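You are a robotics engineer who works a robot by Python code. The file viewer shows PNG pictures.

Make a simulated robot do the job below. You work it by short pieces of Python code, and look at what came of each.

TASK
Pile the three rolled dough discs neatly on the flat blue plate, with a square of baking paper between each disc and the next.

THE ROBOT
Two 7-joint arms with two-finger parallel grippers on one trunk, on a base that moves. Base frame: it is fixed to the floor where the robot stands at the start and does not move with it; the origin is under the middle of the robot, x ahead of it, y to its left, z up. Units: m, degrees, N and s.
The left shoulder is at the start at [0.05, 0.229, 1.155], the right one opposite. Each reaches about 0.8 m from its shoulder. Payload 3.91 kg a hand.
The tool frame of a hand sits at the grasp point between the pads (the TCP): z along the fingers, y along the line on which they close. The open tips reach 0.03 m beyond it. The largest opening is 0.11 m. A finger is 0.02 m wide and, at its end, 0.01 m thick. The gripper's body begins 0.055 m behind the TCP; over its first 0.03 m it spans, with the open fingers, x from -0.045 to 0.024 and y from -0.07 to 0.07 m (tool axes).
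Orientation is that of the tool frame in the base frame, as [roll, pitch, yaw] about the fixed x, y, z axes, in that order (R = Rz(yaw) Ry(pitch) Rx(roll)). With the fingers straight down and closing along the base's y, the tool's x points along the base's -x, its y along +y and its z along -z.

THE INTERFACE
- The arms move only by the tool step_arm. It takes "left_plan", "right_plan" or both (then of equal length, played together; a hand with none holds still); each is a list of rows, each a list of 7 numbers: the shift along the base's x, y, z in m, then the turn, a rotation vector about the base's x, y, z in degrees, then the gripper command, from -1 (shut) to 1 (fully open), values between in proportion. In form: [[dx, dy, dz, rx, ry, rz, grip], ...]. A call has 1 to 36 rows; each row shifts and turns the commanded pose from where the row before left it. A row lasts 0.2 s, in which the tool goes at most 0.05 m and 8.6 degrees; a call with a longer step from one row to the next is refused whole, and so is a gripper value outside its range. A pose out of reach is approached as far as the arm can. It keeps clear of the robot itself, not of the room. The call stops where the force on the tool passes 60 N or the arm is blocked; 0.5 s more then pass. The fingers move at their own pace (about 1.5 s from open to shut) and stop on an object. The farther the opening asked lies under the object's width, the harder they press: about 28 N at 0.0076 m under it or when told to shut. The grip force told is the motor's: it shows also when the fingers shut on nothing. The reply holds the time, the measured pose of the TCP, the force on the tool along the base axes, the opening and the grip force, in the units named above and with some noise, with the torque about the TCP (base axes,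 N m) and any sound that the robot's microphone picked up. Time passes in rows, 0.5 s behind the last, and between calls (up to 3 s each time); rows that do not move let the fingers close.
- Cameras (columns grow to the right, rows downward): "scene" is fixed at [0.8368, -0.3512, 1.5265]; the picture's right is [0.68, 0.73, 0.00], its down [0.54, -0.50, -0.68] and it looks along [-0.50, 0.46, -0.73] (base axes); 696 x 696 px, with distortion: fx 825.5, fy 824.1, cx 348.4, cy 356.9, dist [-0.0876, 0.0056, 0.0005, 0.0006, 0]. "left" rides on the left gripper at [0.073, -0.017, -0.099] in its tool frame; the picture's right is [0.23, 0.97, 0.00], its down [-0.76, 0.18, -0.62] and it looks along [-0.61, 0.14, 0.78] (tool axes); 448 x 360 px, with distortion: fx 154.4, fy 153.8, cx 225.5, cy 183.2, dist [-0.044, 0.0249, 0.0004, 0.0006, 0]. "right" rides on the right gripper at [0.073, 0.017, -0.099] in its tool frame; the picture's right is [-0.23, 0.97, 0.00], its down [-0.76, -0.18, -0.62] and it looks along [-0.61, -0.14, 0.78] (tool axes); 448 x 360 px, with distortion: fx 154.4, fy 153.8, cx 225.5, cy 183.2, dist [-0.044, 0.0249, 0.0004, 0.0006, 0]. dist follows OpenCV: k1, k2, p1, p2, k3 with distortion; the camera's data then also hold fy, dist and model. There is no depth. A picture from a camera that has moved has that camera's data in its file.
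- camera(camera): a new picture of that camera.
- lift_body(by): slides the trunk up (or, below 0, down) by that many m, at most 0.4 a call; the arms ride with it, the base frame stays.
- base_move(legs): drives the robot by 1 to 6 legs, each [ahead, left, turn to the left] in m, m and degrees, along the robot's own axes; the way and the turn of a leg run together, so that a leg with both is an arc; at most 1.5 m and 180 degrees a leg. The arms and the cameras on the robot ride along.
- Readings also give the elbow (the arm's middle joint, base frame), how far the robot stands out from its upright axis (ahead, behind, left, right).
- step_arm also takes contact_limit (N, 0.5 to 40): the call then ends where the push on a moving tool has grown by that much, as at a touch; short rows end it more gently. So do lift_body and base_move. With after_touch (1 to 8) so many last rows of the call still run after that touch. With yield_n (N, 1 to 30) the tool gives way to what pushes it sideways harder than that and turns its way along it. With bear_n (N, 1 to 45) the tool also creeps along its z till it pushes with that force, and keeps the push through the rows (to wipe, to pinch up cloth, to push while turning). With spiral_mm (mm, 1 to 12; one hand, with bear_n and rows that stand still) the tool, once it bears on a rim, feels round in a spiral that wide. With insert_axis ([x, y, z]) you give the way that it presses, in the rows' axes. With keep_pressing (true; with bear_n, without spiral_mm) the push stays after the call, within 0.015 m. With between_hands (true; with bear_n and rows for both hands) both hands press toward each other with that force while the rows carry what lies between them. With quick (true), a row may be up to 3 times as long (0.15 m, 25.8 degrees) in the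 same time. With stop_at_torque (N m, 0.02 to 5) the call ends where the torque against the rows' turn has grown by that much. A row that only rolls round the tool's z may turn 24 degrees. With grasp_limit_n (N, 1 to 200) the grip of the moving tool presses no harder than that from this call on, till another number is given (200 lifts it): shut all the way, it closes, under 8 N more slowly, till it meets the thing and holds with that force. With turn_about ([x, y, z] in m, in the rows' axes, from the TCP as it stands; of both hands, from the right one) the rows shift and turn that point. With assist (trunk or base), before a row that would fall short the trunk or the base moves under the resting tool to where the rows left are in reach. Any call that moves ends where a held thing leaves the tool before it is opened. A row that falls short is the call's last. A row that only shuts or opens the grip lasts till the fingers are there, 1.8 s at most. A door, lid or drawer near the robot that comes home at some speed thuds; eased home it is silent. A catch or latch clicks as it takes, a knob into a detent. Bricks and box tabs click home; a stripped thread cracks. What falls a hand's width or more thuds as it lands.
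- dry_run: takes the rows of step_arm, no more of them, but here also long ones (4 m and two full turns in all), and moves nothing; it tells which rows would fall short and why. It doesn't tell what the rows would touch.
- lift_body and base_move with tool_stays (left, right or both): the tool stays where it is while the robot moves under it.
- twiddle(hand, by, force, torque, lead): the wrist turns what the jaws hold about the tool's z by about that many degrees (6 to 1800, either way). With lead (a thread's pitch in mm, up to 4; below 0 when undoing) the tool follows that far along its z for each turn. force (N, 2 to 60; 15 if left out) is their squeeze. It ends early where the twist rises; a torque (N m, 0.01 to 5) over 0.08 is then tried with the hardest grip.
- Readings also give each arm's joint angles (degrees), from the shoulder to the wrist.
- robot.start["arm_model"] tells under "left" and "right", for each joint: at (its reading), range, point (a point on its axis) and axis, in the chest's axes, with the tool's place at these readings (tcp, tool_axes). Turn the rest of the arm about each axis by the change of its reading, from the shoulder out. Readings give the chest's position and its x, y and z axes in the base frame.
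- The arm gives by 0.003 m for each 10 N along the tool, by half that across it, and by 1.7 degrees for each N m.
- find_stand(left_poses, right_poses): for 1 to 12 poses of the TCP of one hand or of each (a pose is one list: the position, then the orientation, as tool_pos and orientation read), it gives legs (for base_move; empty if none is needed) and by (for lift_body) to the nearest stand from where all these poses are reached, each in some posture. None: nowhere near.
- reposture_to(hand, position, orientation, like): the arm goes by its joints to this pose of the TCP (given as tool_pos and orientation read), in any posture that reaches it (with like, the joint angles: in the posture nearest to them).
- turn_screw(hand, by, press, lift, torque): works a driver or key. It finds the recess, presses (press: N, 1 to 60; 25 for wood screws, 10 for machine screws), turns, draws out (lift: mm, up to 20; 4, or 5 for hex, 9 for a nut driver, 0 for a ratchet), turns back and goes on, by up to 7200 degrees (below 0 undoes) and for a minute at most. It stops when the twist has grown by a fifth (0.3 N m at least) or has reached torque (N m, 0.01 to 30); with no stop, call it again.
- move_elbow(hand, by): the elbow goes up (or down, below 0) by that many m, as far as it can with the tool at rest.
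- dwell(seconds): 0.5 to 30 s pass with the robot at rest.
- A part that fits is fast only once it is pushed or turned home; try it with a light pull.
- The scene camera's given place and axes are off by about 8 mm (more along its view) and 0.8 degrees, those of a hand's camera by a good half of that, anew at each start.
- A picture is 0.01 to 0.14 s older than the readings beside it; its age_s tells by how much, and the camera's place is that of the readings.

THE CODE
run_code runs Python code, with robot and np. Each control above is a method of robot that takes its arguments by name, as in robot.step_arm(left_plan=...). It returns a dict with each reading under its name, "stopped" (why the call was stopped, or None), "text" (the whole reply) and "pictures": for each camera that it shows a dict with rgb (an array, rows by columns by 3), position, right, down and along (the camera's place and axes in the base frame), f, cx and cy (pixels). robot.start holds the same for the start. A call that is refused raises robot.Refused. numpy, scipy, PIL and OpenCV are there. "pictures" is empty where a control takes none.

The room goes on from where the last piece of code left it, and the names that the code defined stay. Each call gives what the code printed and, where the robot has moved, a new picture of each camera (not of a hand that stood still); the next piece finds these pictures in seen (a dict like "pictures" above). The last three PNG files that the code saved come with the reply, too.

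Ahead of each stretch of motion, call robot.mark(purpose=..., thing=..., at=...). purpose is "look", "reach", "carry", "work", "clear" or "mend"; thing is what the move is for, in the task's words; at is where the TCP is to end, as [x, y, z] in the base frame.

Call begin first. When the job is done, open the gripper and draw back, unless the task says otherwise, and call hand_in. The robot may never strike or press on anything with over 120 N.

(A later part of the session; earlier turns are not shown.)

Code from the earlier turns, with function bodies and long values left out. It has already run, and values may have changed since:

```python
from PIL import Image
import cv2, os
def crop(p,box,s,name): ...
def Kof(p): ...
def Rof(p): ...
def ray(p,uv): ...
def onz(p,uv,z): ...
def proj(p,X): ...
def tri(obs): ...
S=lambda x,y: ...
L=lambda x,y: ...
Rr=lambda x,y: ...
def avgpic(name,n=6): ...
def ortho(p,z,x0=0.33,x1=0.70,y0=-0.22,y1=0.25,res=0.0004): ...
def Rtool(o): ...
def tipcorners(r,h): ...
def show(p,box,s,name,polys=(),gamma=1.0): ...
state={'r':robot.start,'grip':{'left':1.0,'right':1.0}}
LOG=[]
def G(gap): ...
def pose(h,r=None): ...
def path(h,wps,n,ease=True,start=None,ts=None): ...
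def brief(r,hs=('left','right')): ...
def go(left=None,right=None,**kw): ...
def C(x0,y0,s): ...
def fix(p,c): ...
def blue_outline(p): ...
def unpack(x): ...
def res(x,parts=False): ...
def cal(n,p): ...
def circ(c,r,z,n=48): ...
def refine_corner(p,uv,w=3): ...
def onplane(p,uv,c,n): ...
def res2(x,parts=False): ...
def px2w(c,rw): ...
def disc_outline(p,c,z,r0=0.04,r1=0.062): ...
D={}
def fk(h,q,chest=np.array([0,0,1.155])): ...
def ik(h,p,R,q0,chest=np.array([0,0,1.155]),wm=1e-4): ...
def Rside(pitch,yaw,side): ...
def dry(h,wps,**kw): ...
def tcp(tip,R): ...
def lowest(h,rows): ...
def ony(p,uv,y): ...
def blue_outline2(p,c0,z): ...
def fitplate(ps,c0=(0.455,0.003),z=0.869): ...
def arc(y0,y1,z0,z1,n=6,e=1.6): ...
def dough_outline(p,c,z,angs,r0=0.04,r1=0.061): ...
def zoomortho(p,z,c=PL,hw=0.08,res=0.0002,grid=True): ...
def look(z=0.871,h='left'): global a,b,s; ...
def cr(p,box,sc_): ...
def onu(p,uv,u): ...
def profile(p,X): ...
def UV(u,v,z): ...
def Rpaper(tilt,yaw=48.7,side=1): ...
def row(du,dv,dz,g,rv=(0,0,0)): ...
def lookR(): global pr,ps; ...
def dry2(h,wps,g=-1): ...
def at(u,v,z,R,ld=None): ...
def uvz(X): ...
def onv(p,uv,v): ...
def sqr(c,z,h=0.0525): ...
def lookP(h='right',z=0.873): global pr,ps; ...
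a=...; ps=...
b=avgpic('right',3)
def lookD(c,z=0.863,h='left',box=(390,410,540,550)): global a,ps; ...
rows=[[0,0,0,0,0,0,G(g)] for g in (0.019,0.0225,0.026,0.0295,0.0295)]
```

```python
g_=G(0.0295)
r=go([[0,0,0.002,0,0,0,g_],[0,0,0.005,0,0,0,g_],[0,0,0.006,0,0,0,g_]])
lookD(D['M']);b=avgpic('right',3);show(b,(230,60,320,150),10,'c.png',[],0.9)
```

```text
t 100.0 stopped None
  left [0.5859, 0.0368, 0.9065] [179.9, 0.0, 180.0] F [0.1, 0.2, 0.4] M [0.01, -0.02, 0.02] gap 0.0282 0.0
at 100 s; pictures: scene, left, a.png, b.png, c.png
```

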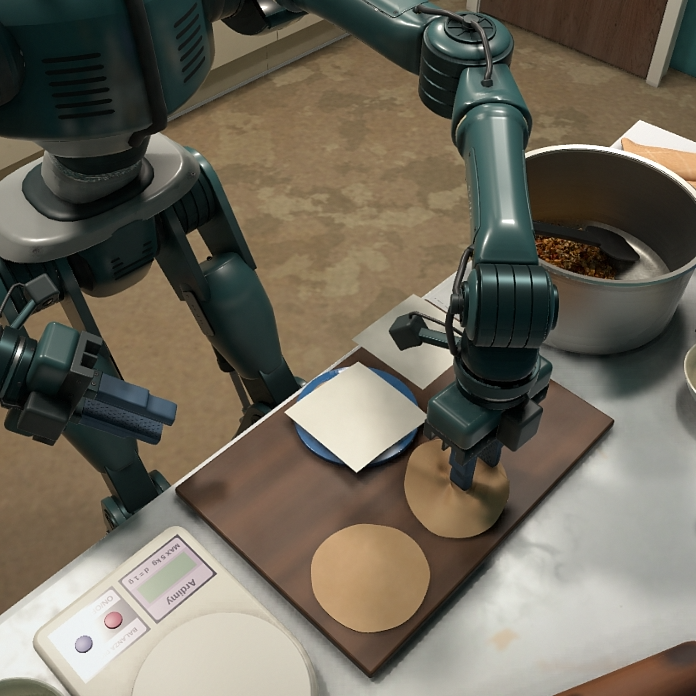

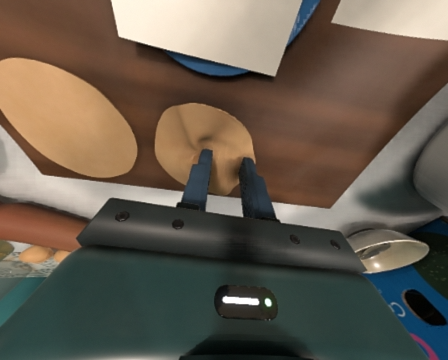

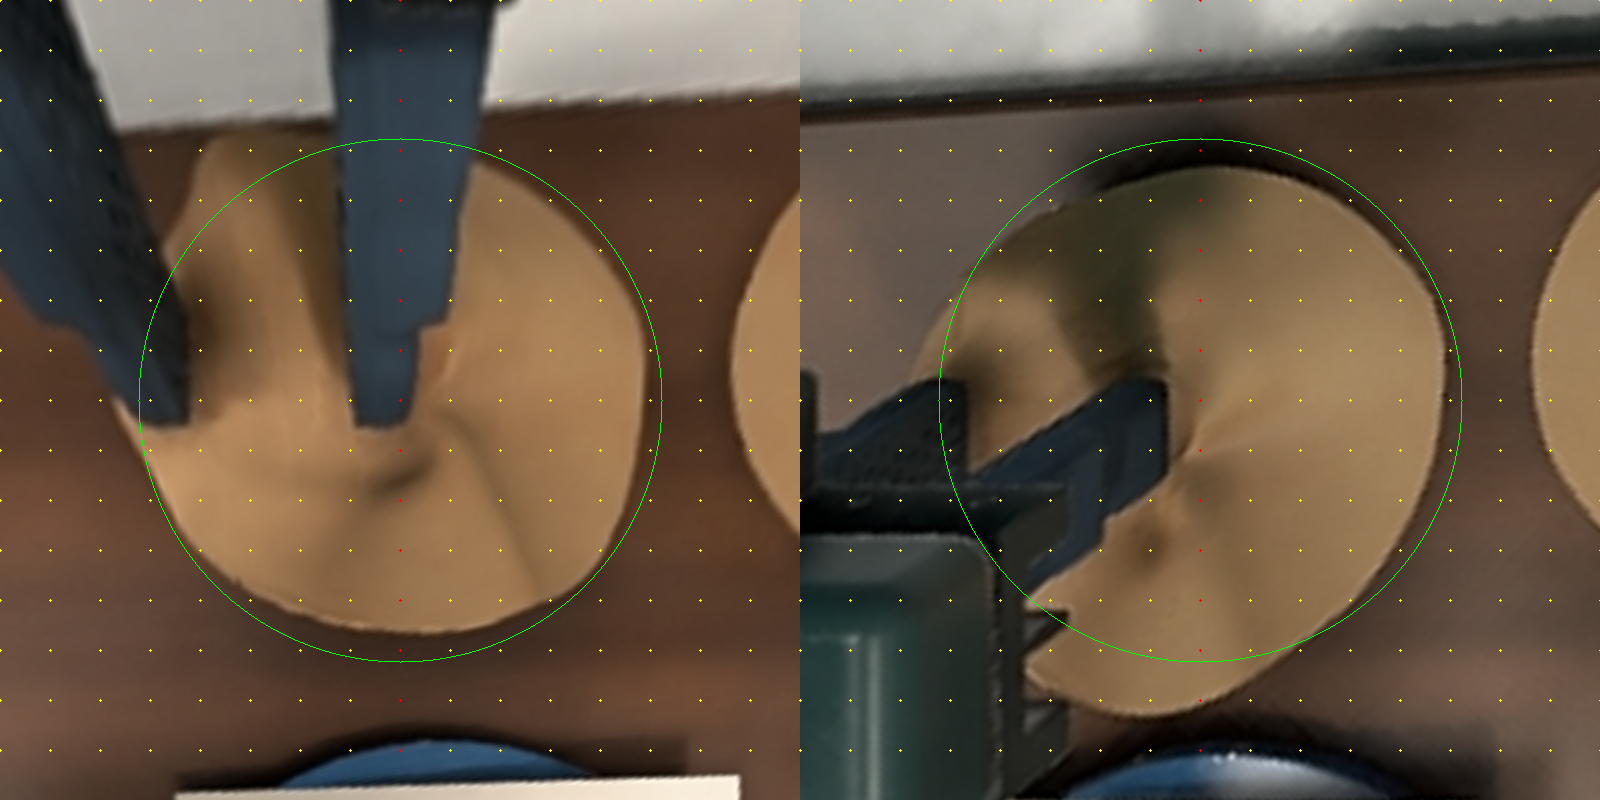

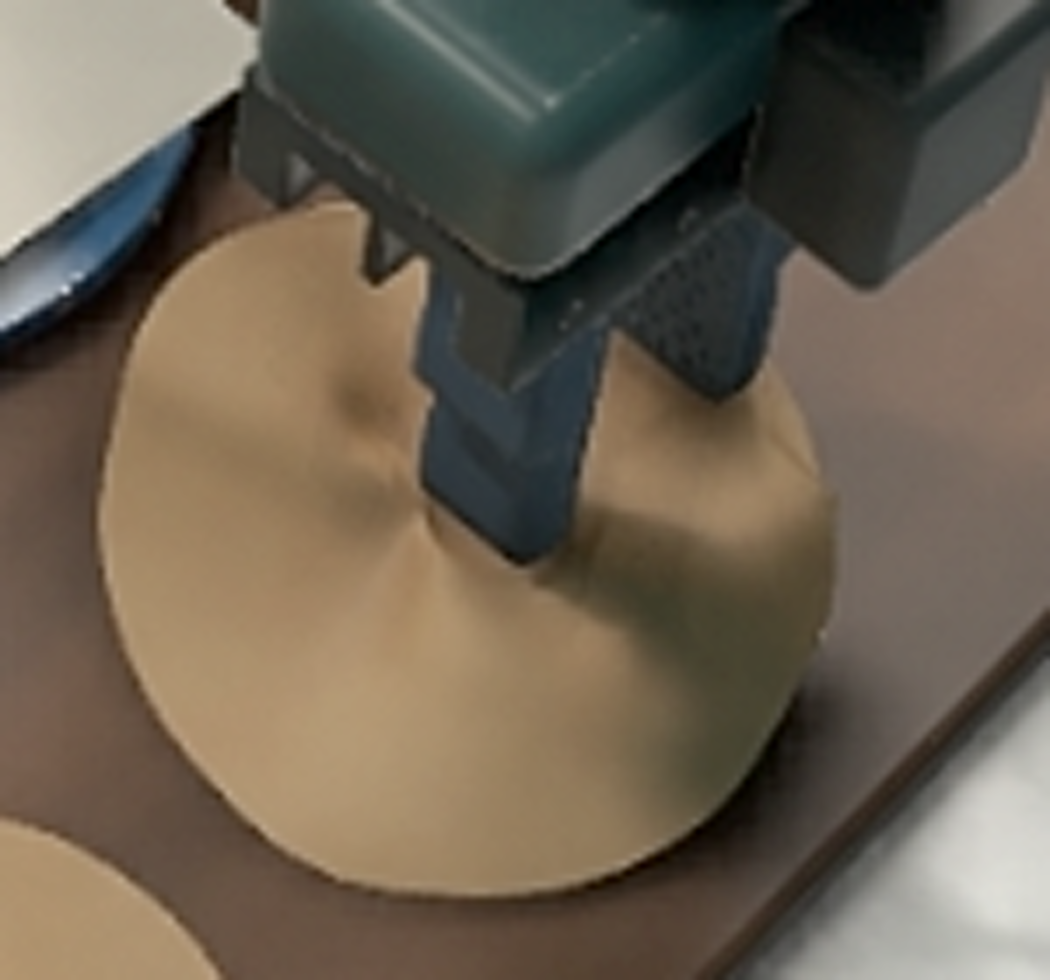

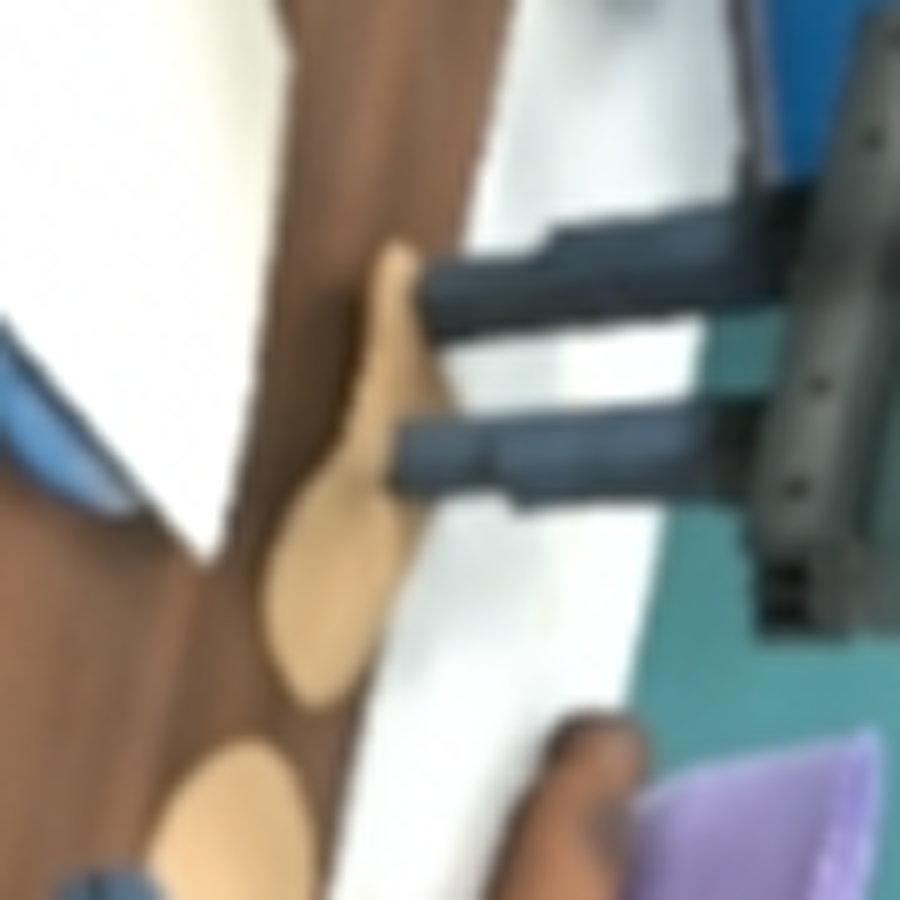

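```python
r=robot.dwell(seconds=3);state['r']=r;brief(r,['left'])
a=cal('left',avgpic('left',6));ps=cal('scene',avgpic('scene',6));b=avgpic('right',6)
show(a,(165,115,270,205),11,'a.png',list(tipcorners(r,'left')),1.0);show(ps,(435,440,515,510),14,'b.png',[],0.8);show(b,(250,75,295,135),18,'c.png',[],0.9)
```

```text
t 103.0 stopped None
  left [0.586, 0.0368, 0.9064] [179.9, 0.0, 180.0] F [-0.2, -0.4, 0.3] M [0.06, 0.0, -0.01] gap 0.0282 0.0
  ! left_mean force: [-0.02, -0.16, -0.11]
  ! right_mean force: [0.0, -0.05, 0.08]
at 103 s; pictures: scene, a.png, b.png, c.png
```

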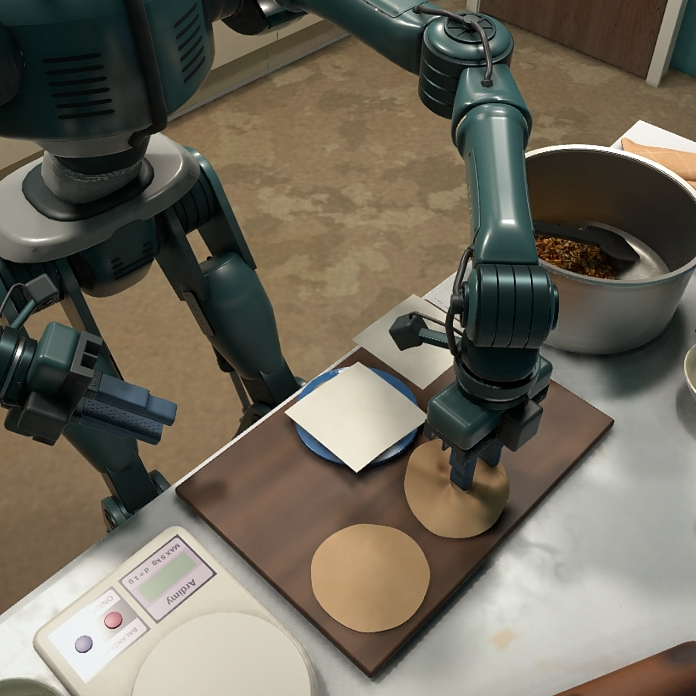

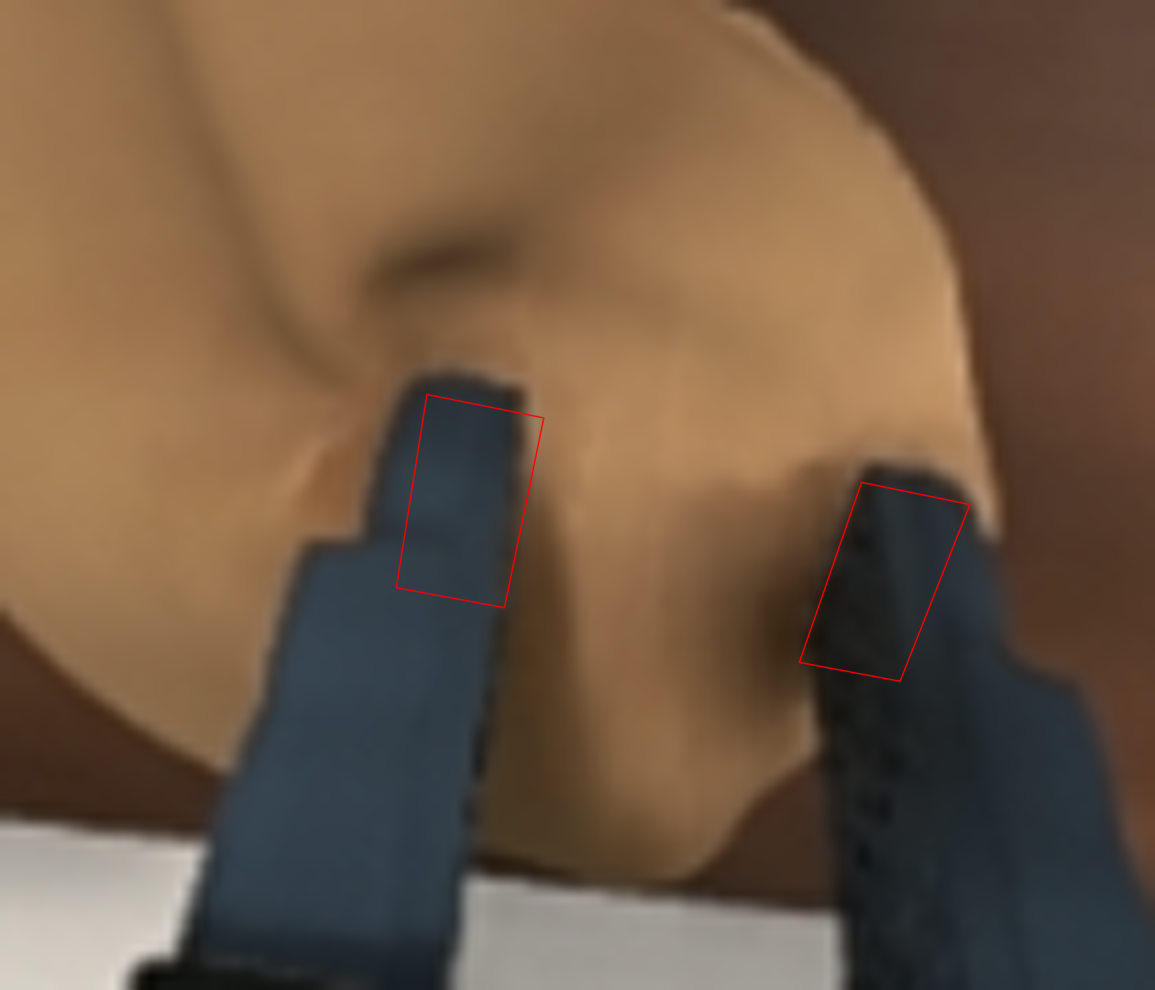

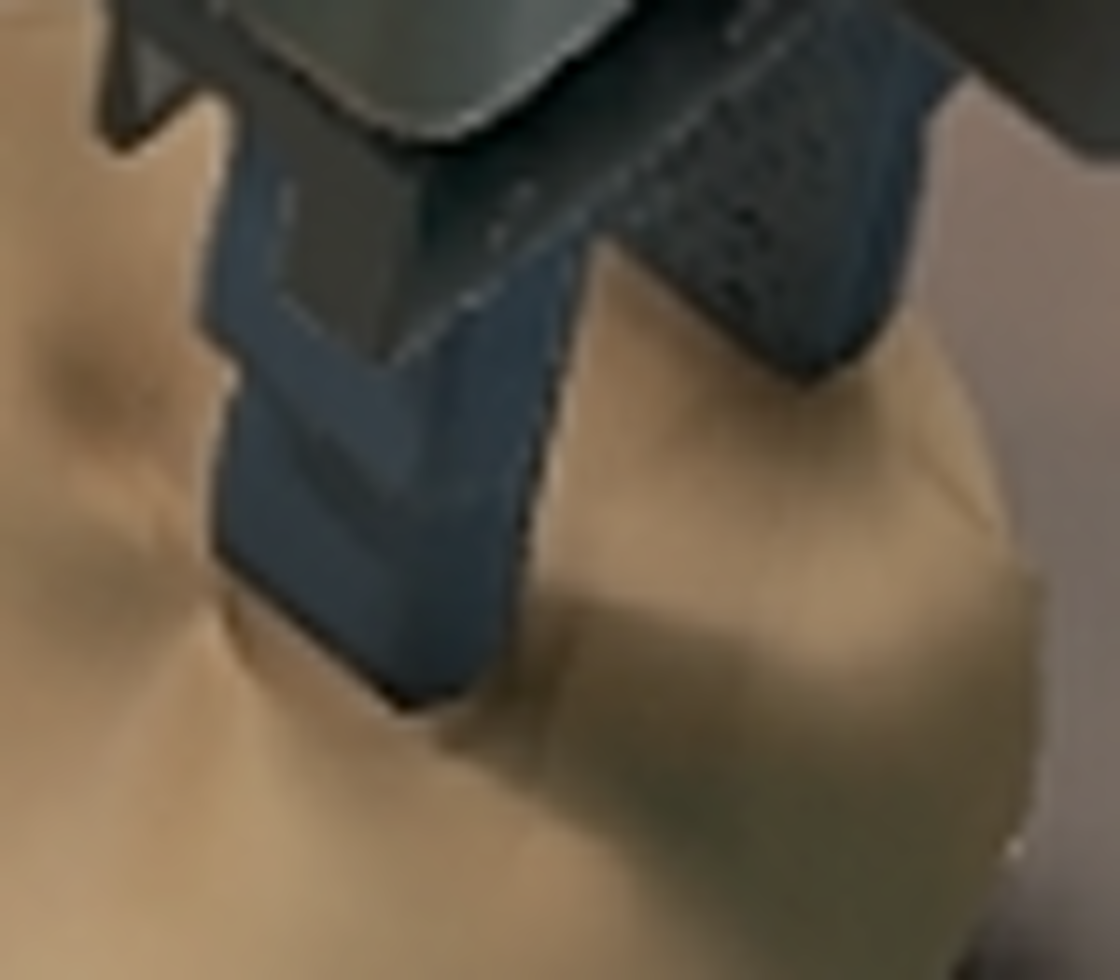

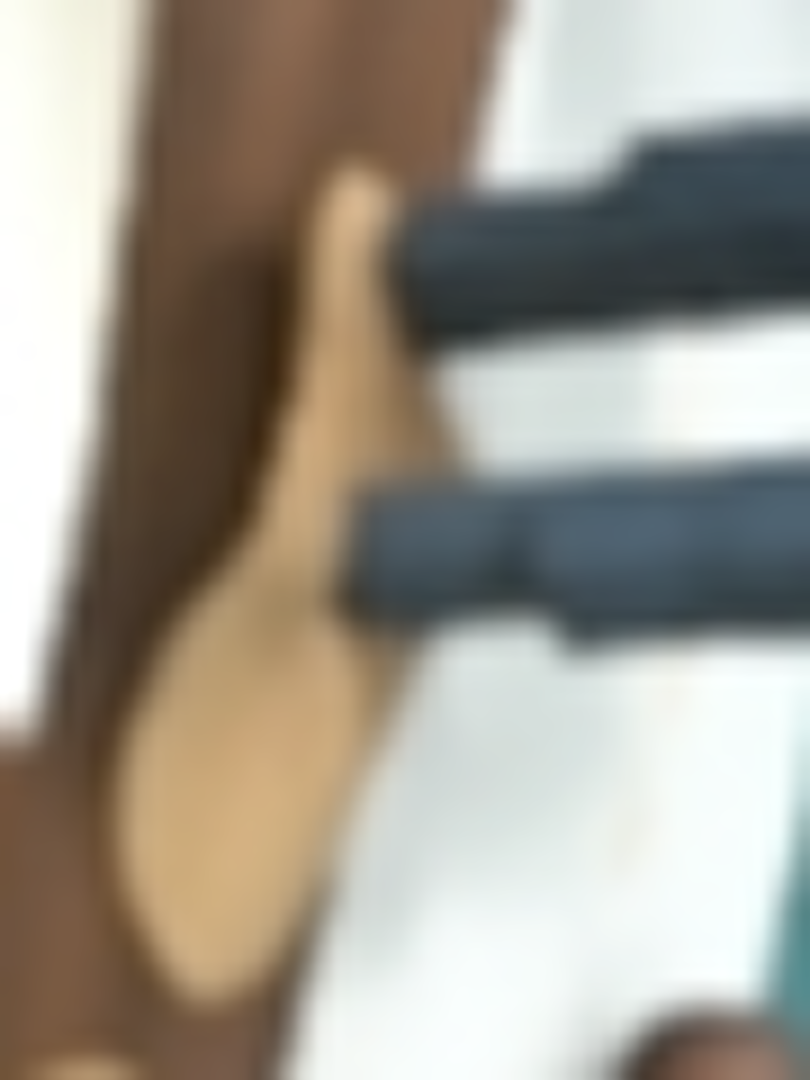

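```python
r=go([[0,0,0,0,0,0,G(0.0335)]]*2)
lookD(D['M']);b=avgpic('right',3);show(b,(230,60,320,150),10,'c.png',[],0.9)
```

```text
t 103.8 stopped None
  left [0.586, 0.0368, 0.9064] [179.9, 0.0, 180.0] F [-0.9, 0.9, 0.3] M [0.01, -0.01, -0.02] gap 0.0324 0.0
  ! left_mean force: [-0.15, 0.05, -0.03]
  ! right_mean force: [0.09, -0.03, -0.24]
at 104 s; pictures: scene, left, a.png, b.png, c.png
```

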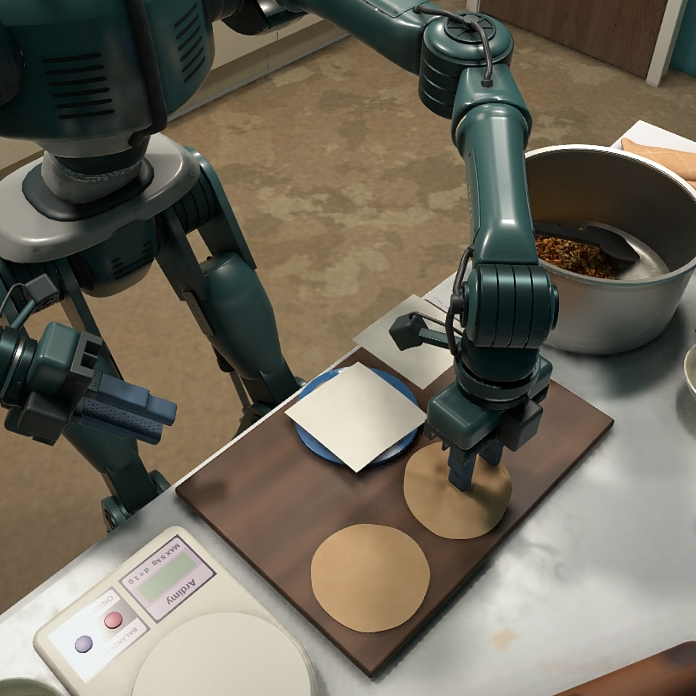

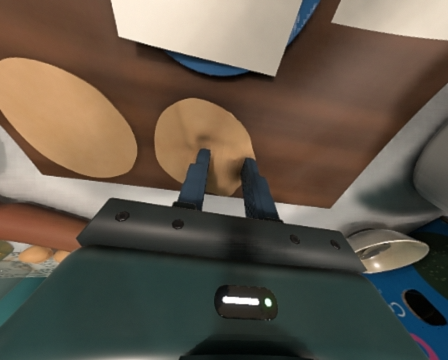

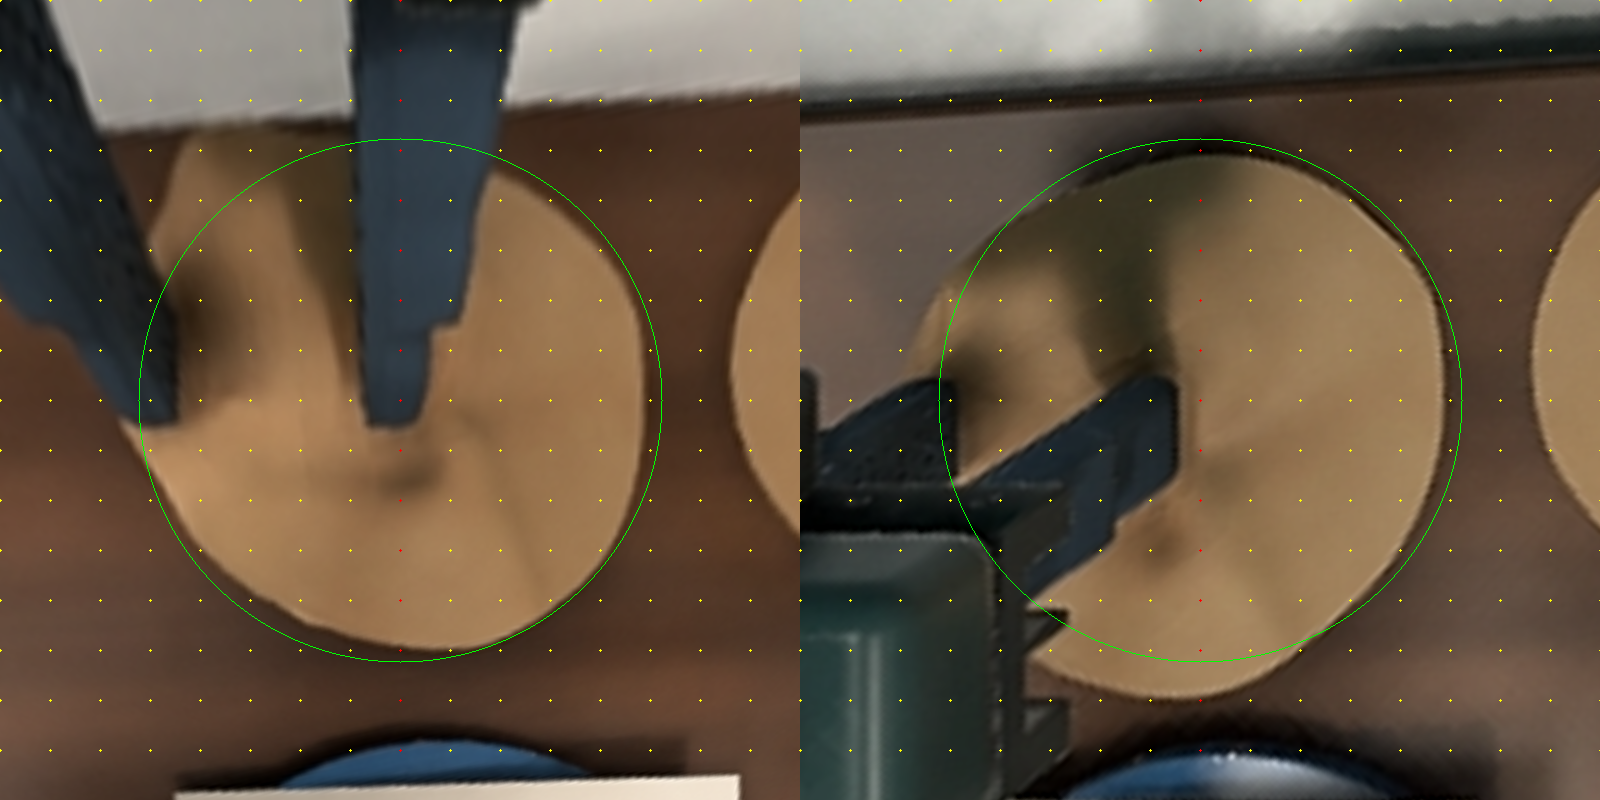

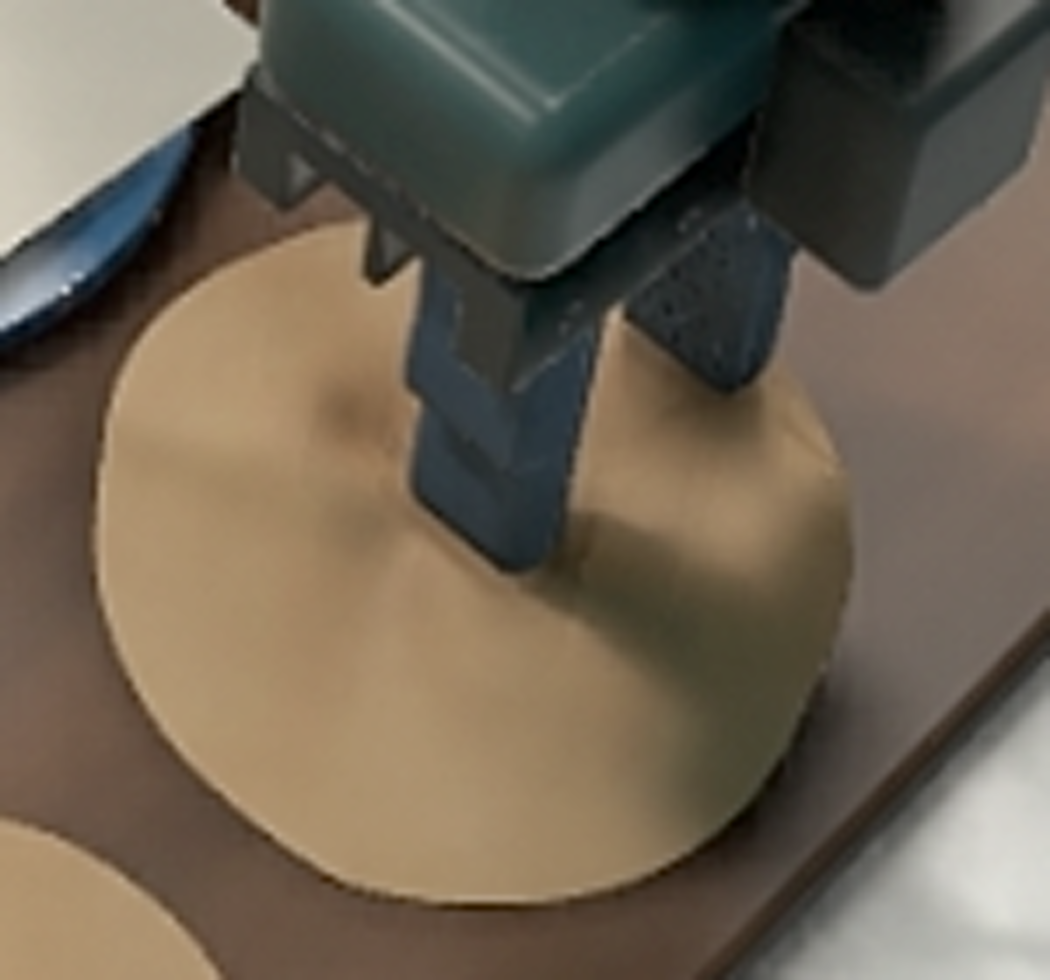

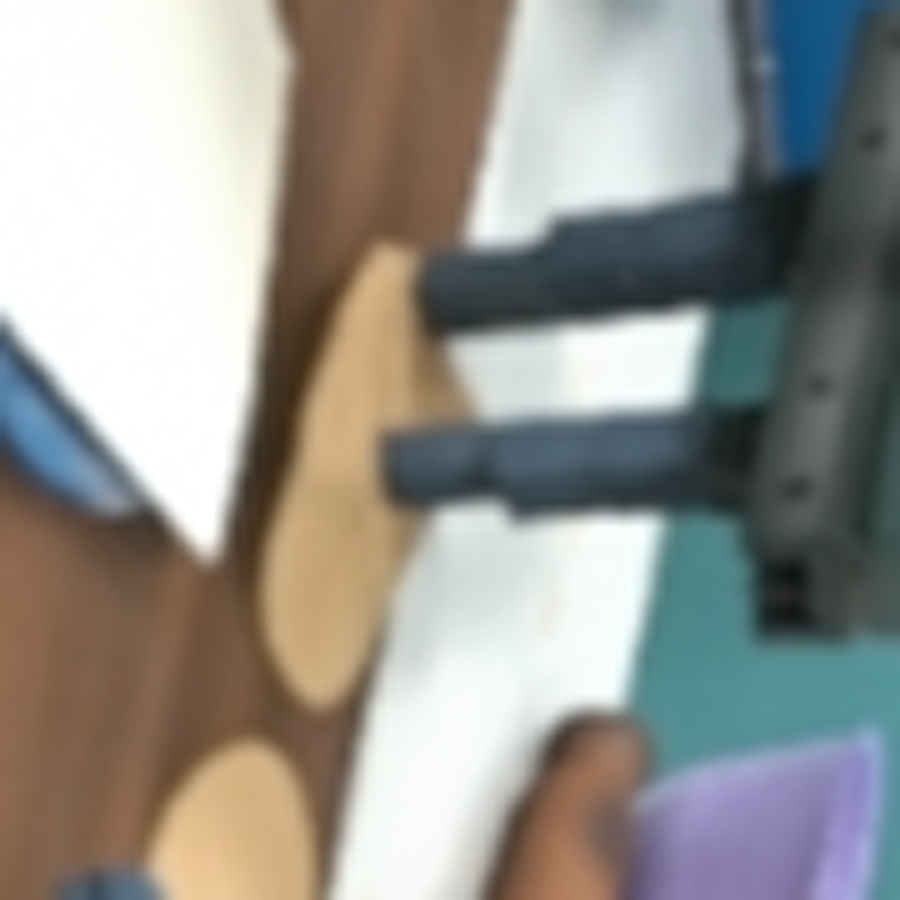

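```python
r=go([[0,0,0,0,0,0,G(0.038)]]*2)
lookD(D['M']);b=avgpic('right',3);show(b,(230,60,320,150),10,'c.png',[],0.9)
```

```text
t 104.6 stopped None
  left [0.586, 0.0368, 0.9064] [179.9, 0.0, -179.9] F [-0.2, 1.0, 0.4] M [-0.01, 0.0, -0.03] gap 0.0373 0.0
  ! left_mean force: [0.06, -0.05, -0.05]
  ! right_mean force: [0.29, -0.11, 0.0]
at 108 s; pictures: scene, left, a.png, b.png, c.png
```

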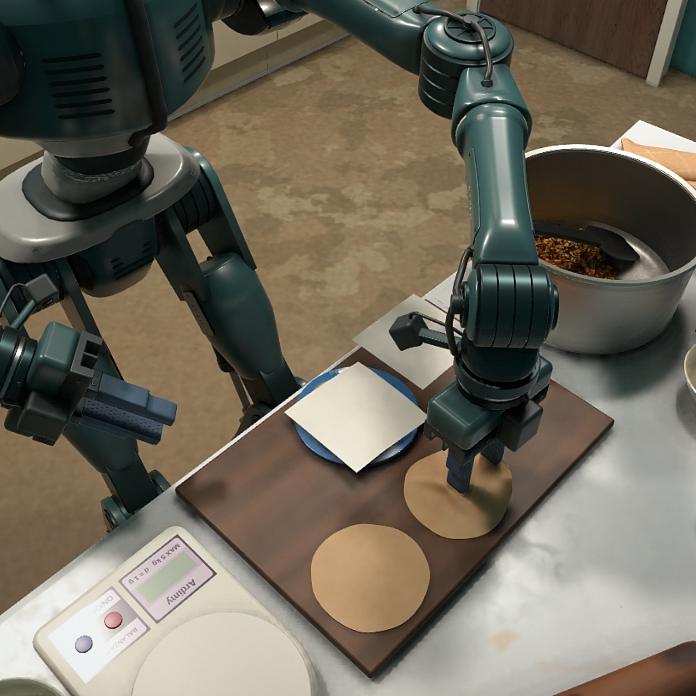

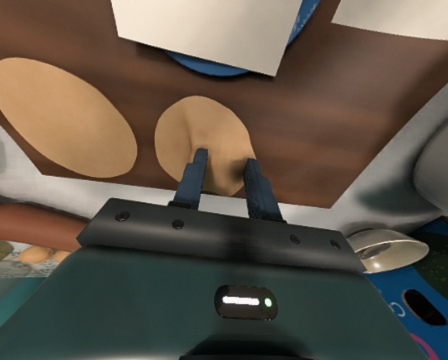

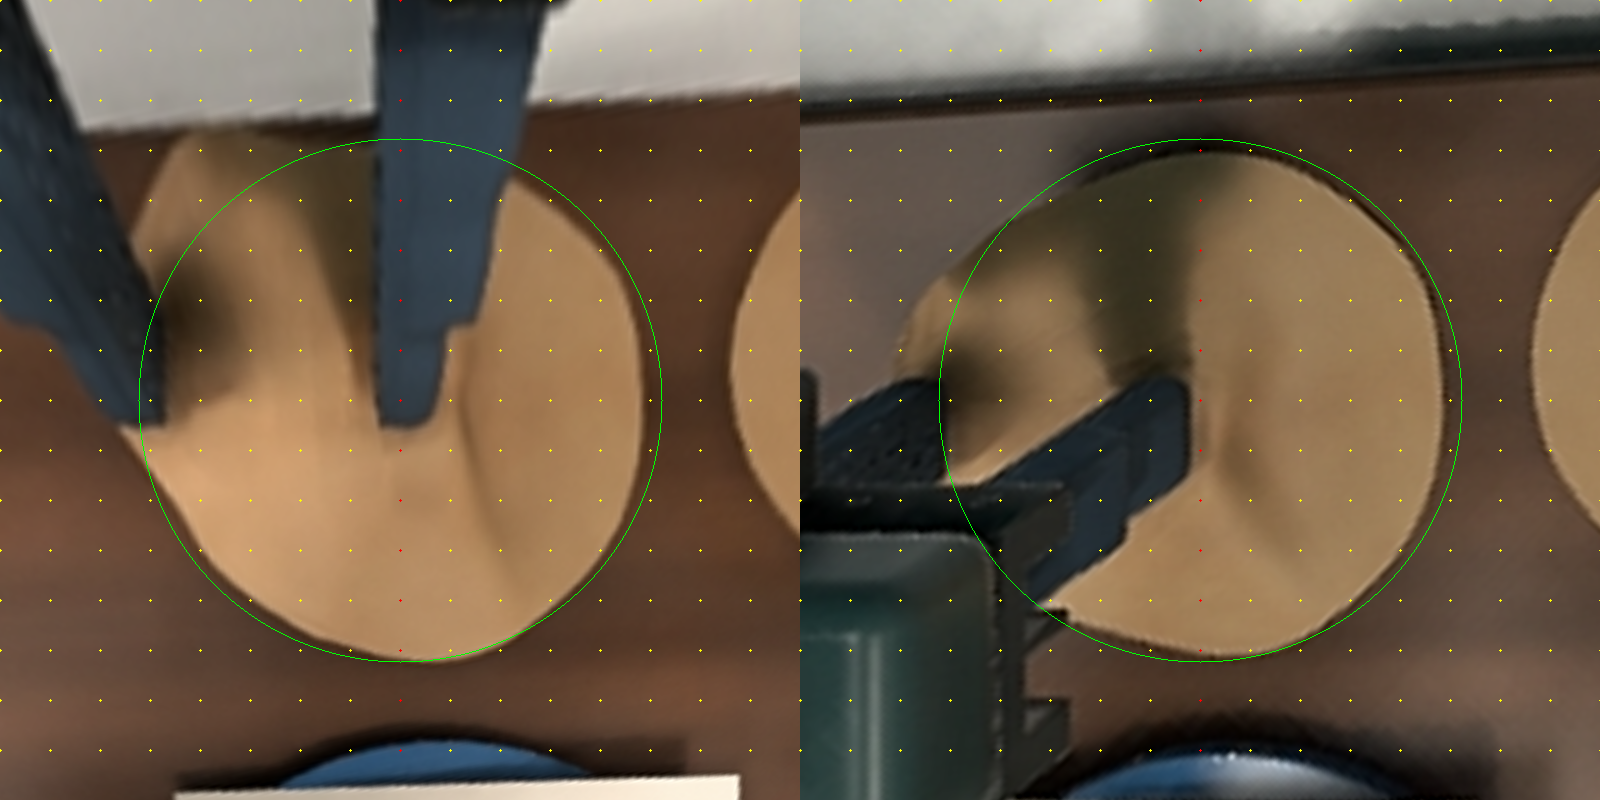

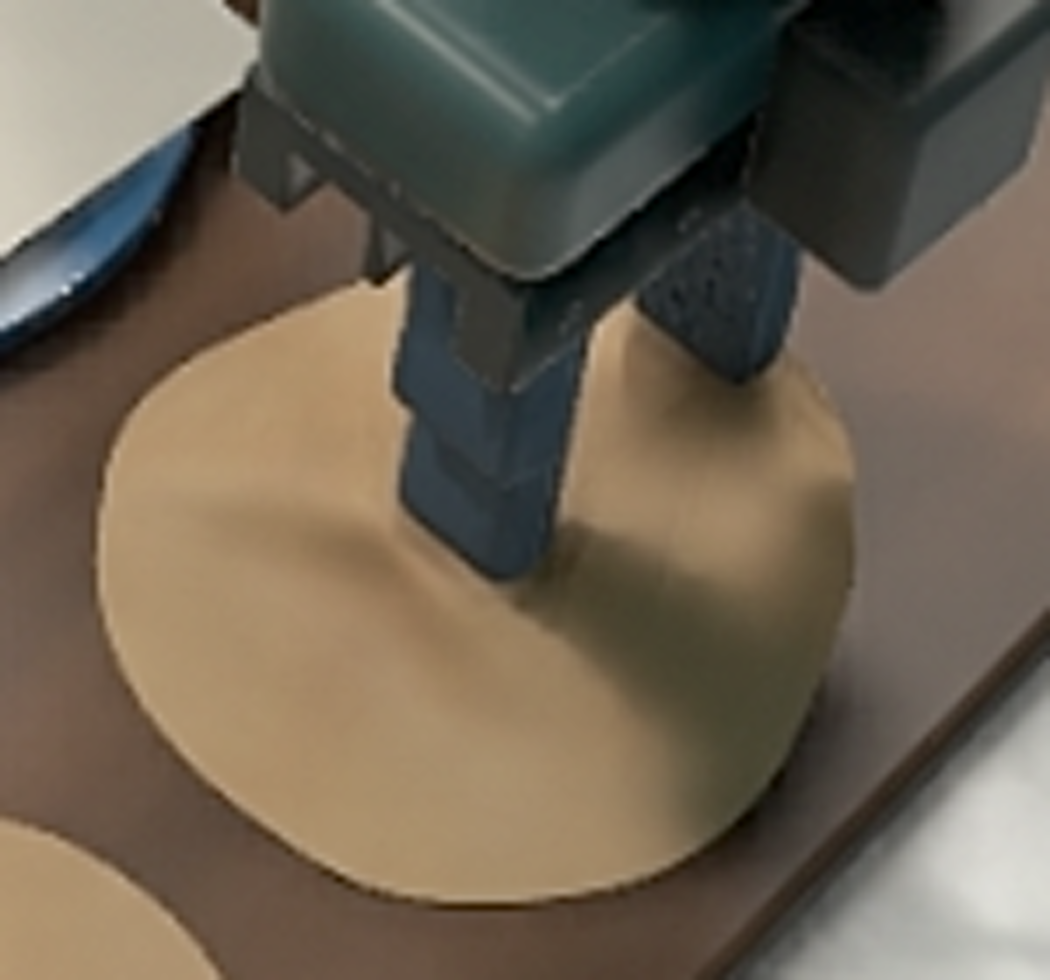

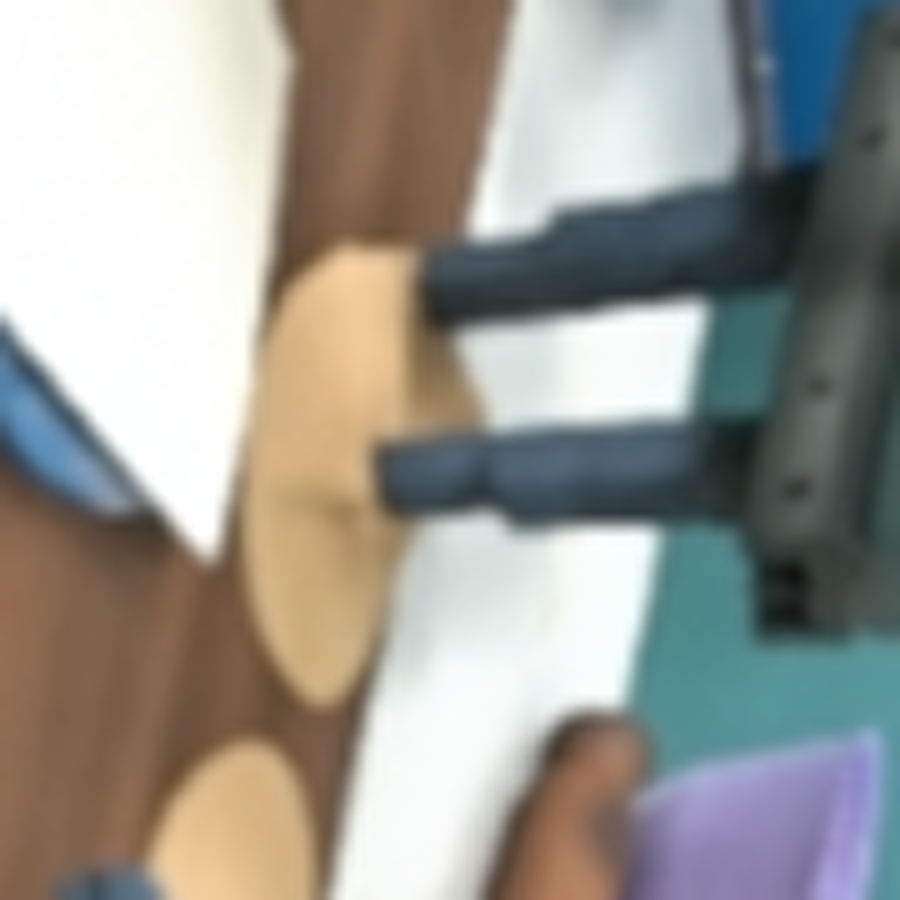

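```python
a_,ps_=a,ps
r=robot.dwell(seconds=12);state['r']=r;brief(r,['left']);print(r['text'][-300:])
lookD(D['M']);b=avgpic('right',3);show(b,(230,60,320,150),10,'c.png',[],0.9)
```

```text
t 122.6 stopped None
  left [0.586, 0.0368, 0.9064] [179.9, 0.0, -179.9] F [0.5, 0.5, 0.1] M [0.01, -0.01, 0.0] gap 0.0373 0.0
  ! left_mean force: [0.05, -0.02, -0.06]
  ! right_mean force: [-0.02, 0.04, 0.04]
2, -115.9, 52.4, -104.6]
right_elbow: [0.0166, -0.4619, 0.9604]
trunk travel left (down, up): [-0.38, 0.123]
robot x, y, heading: [-0.0025, 0.0017, 0.4]
stands out: [0.633, 0.295, 0.296, 0.537]
chest position: [-0.0006, -0.0006, 1.1598]
chest axes: [[1.0, 0.0, 0.0], [0.0, 1.0, 0.0], [0.0, 0.0, 1.0]]
at 126 s; pictures: scene, a.png, b.png, c.png
```

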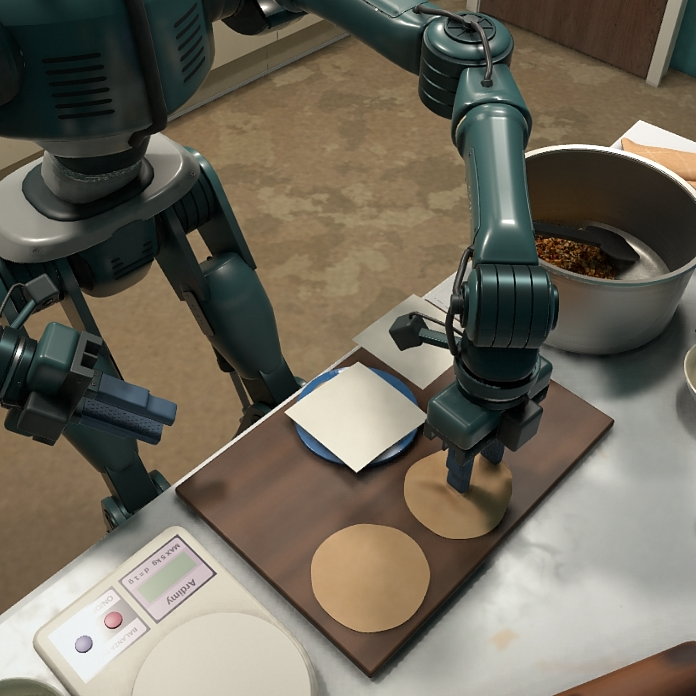

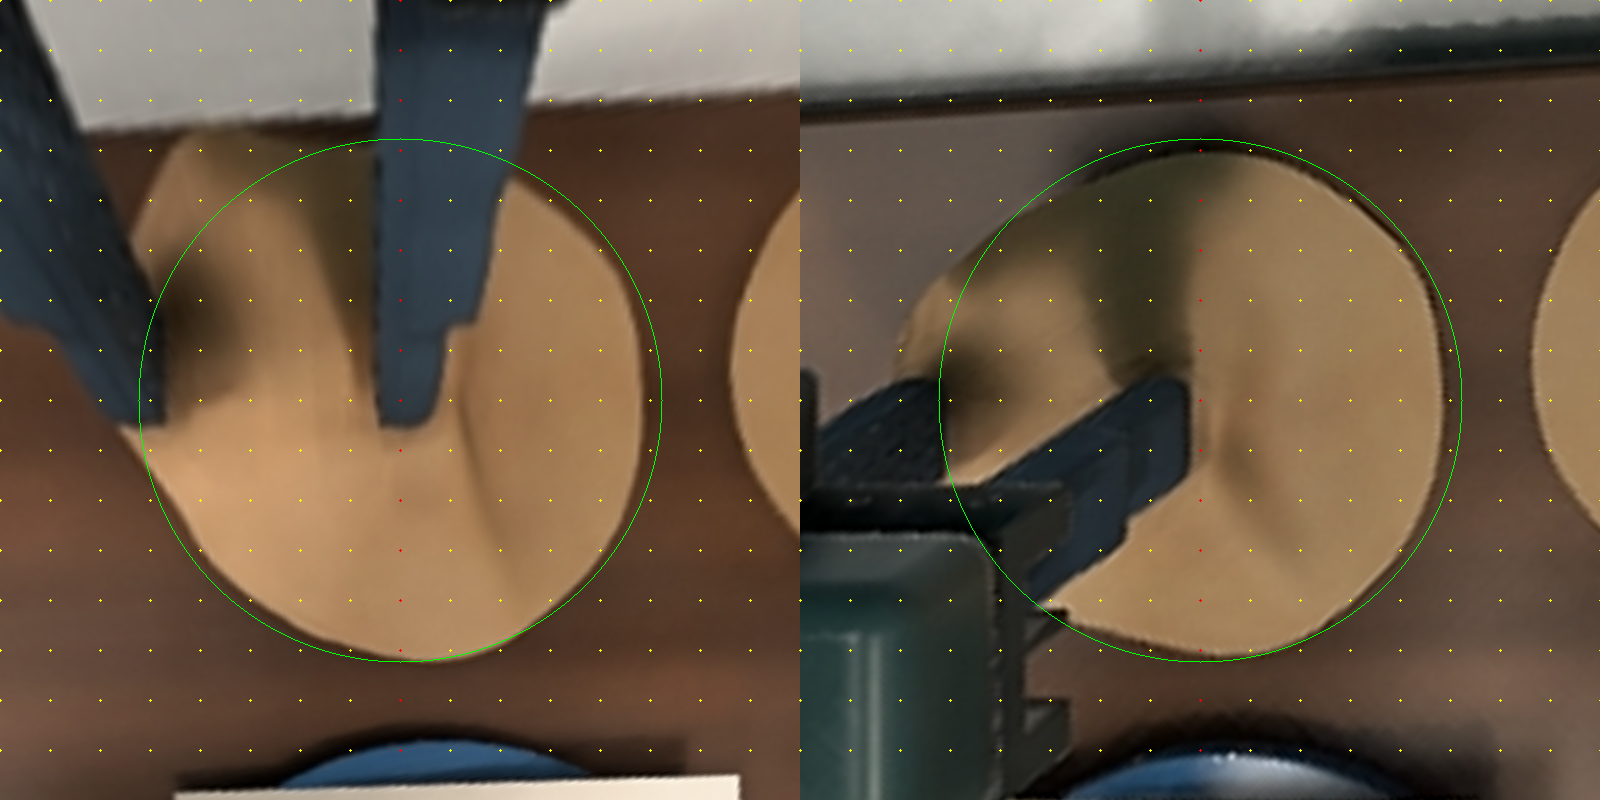

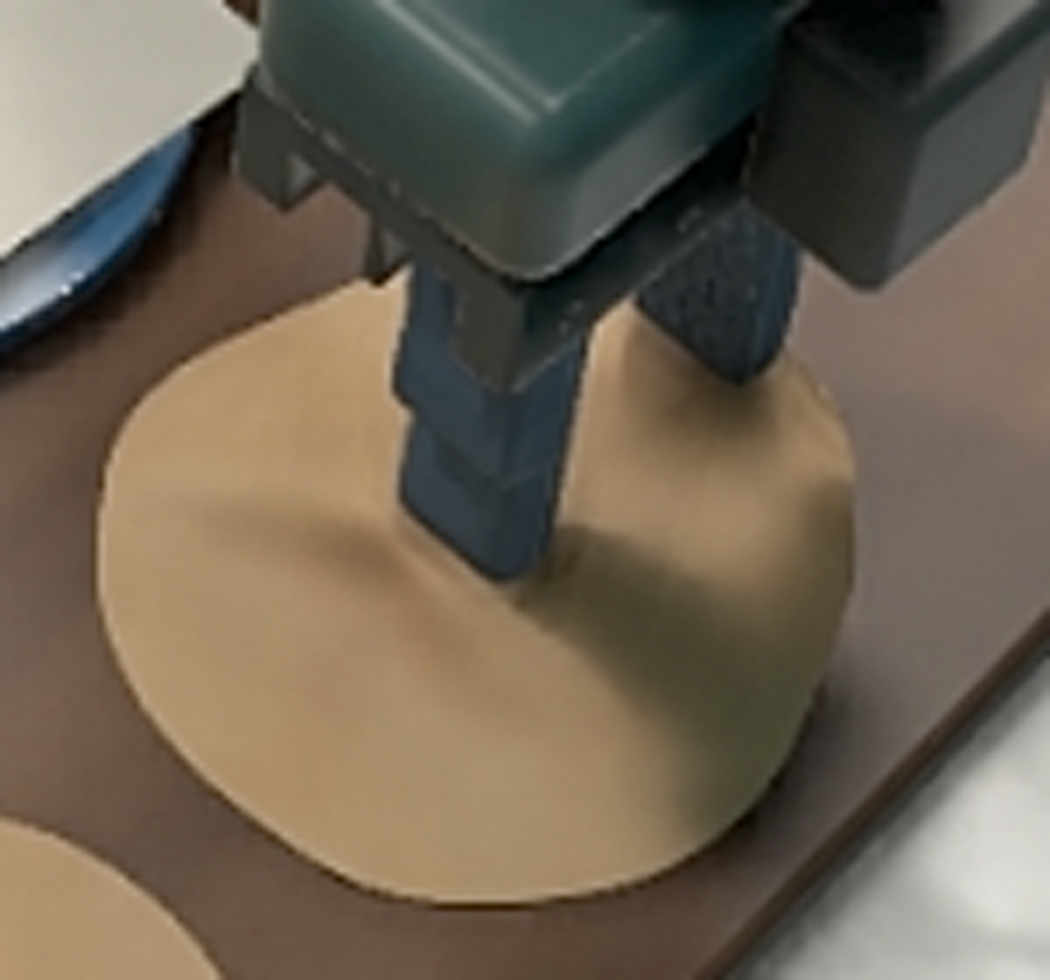

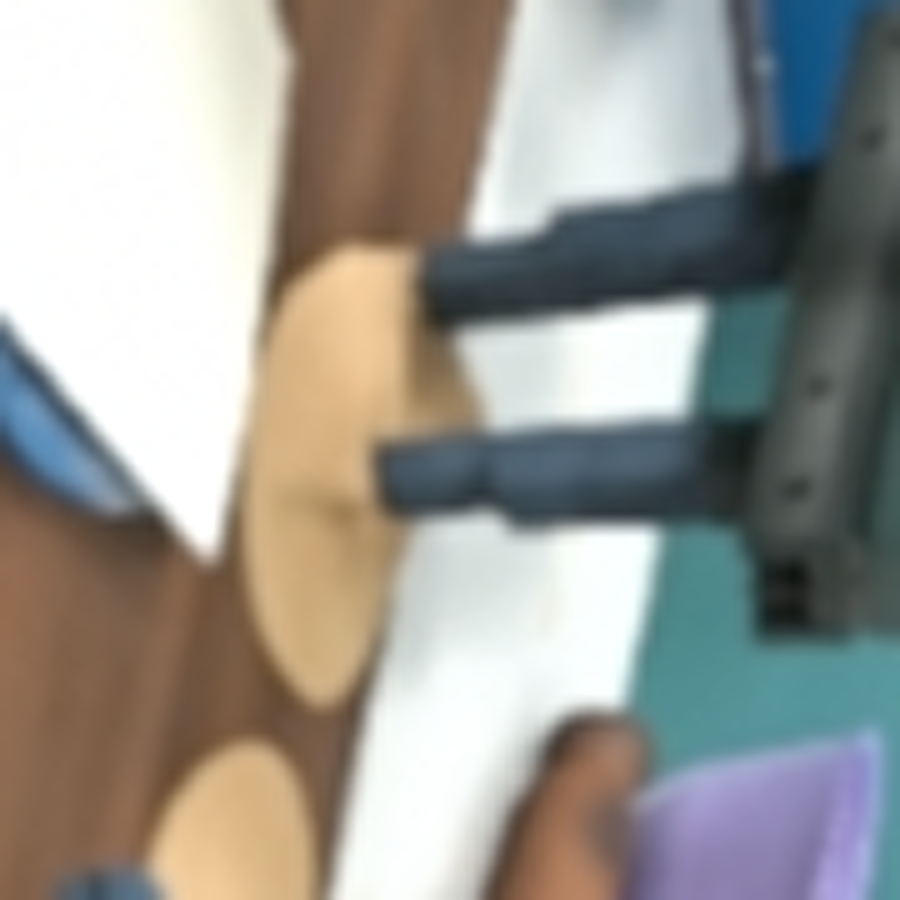

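```python
print(sorted(os.listdir('pics'))[-12:],len(os.listdir('pics')))
for i,r_ in enumerate(LOG[-9:]): print(len(LOG)-9+i,r_['time_s'],r_['left_tool_pos'],r_['left_finger_gap'],list(r_['pictures'].keys()))
```

```text
['410_right.json', '410_right.png', '411_right.json', '411_right.png', '412_right.json', '412_right.png', '413_left.json', '413_left.png', '413_right.json', '413_right.png', '413_scene.json', '413_scene.png'] 802
39 88.4 [0.5783, 0.0448, 0.9445] 0.0359 []
40 90.8 [0.5853, 0.0362, 0.8967] 0.0359 []
41 93.4 [0.585, 0.0366, 0.8923] 0.0359 []
42 96.2 [0.5858, 0.0351, 0.8932] 0.0053 []
43 97.8 [0.5859, 0.0354, 0.8932] 0.0185 []
44 99.0 [0.5858, 0.0355, 0.8932] 0.0283 []
45 100.0 [0.5859, 0.0368, 0.9065] 0.0282 []
46 103.8 [0.586, 0.0368, 0.9064] 0.0324 []
47 104.6 [0.586, 0.0368, 0.9064] 0.0373 []
at 126 s; pictures: none, as the robot has not moved
```

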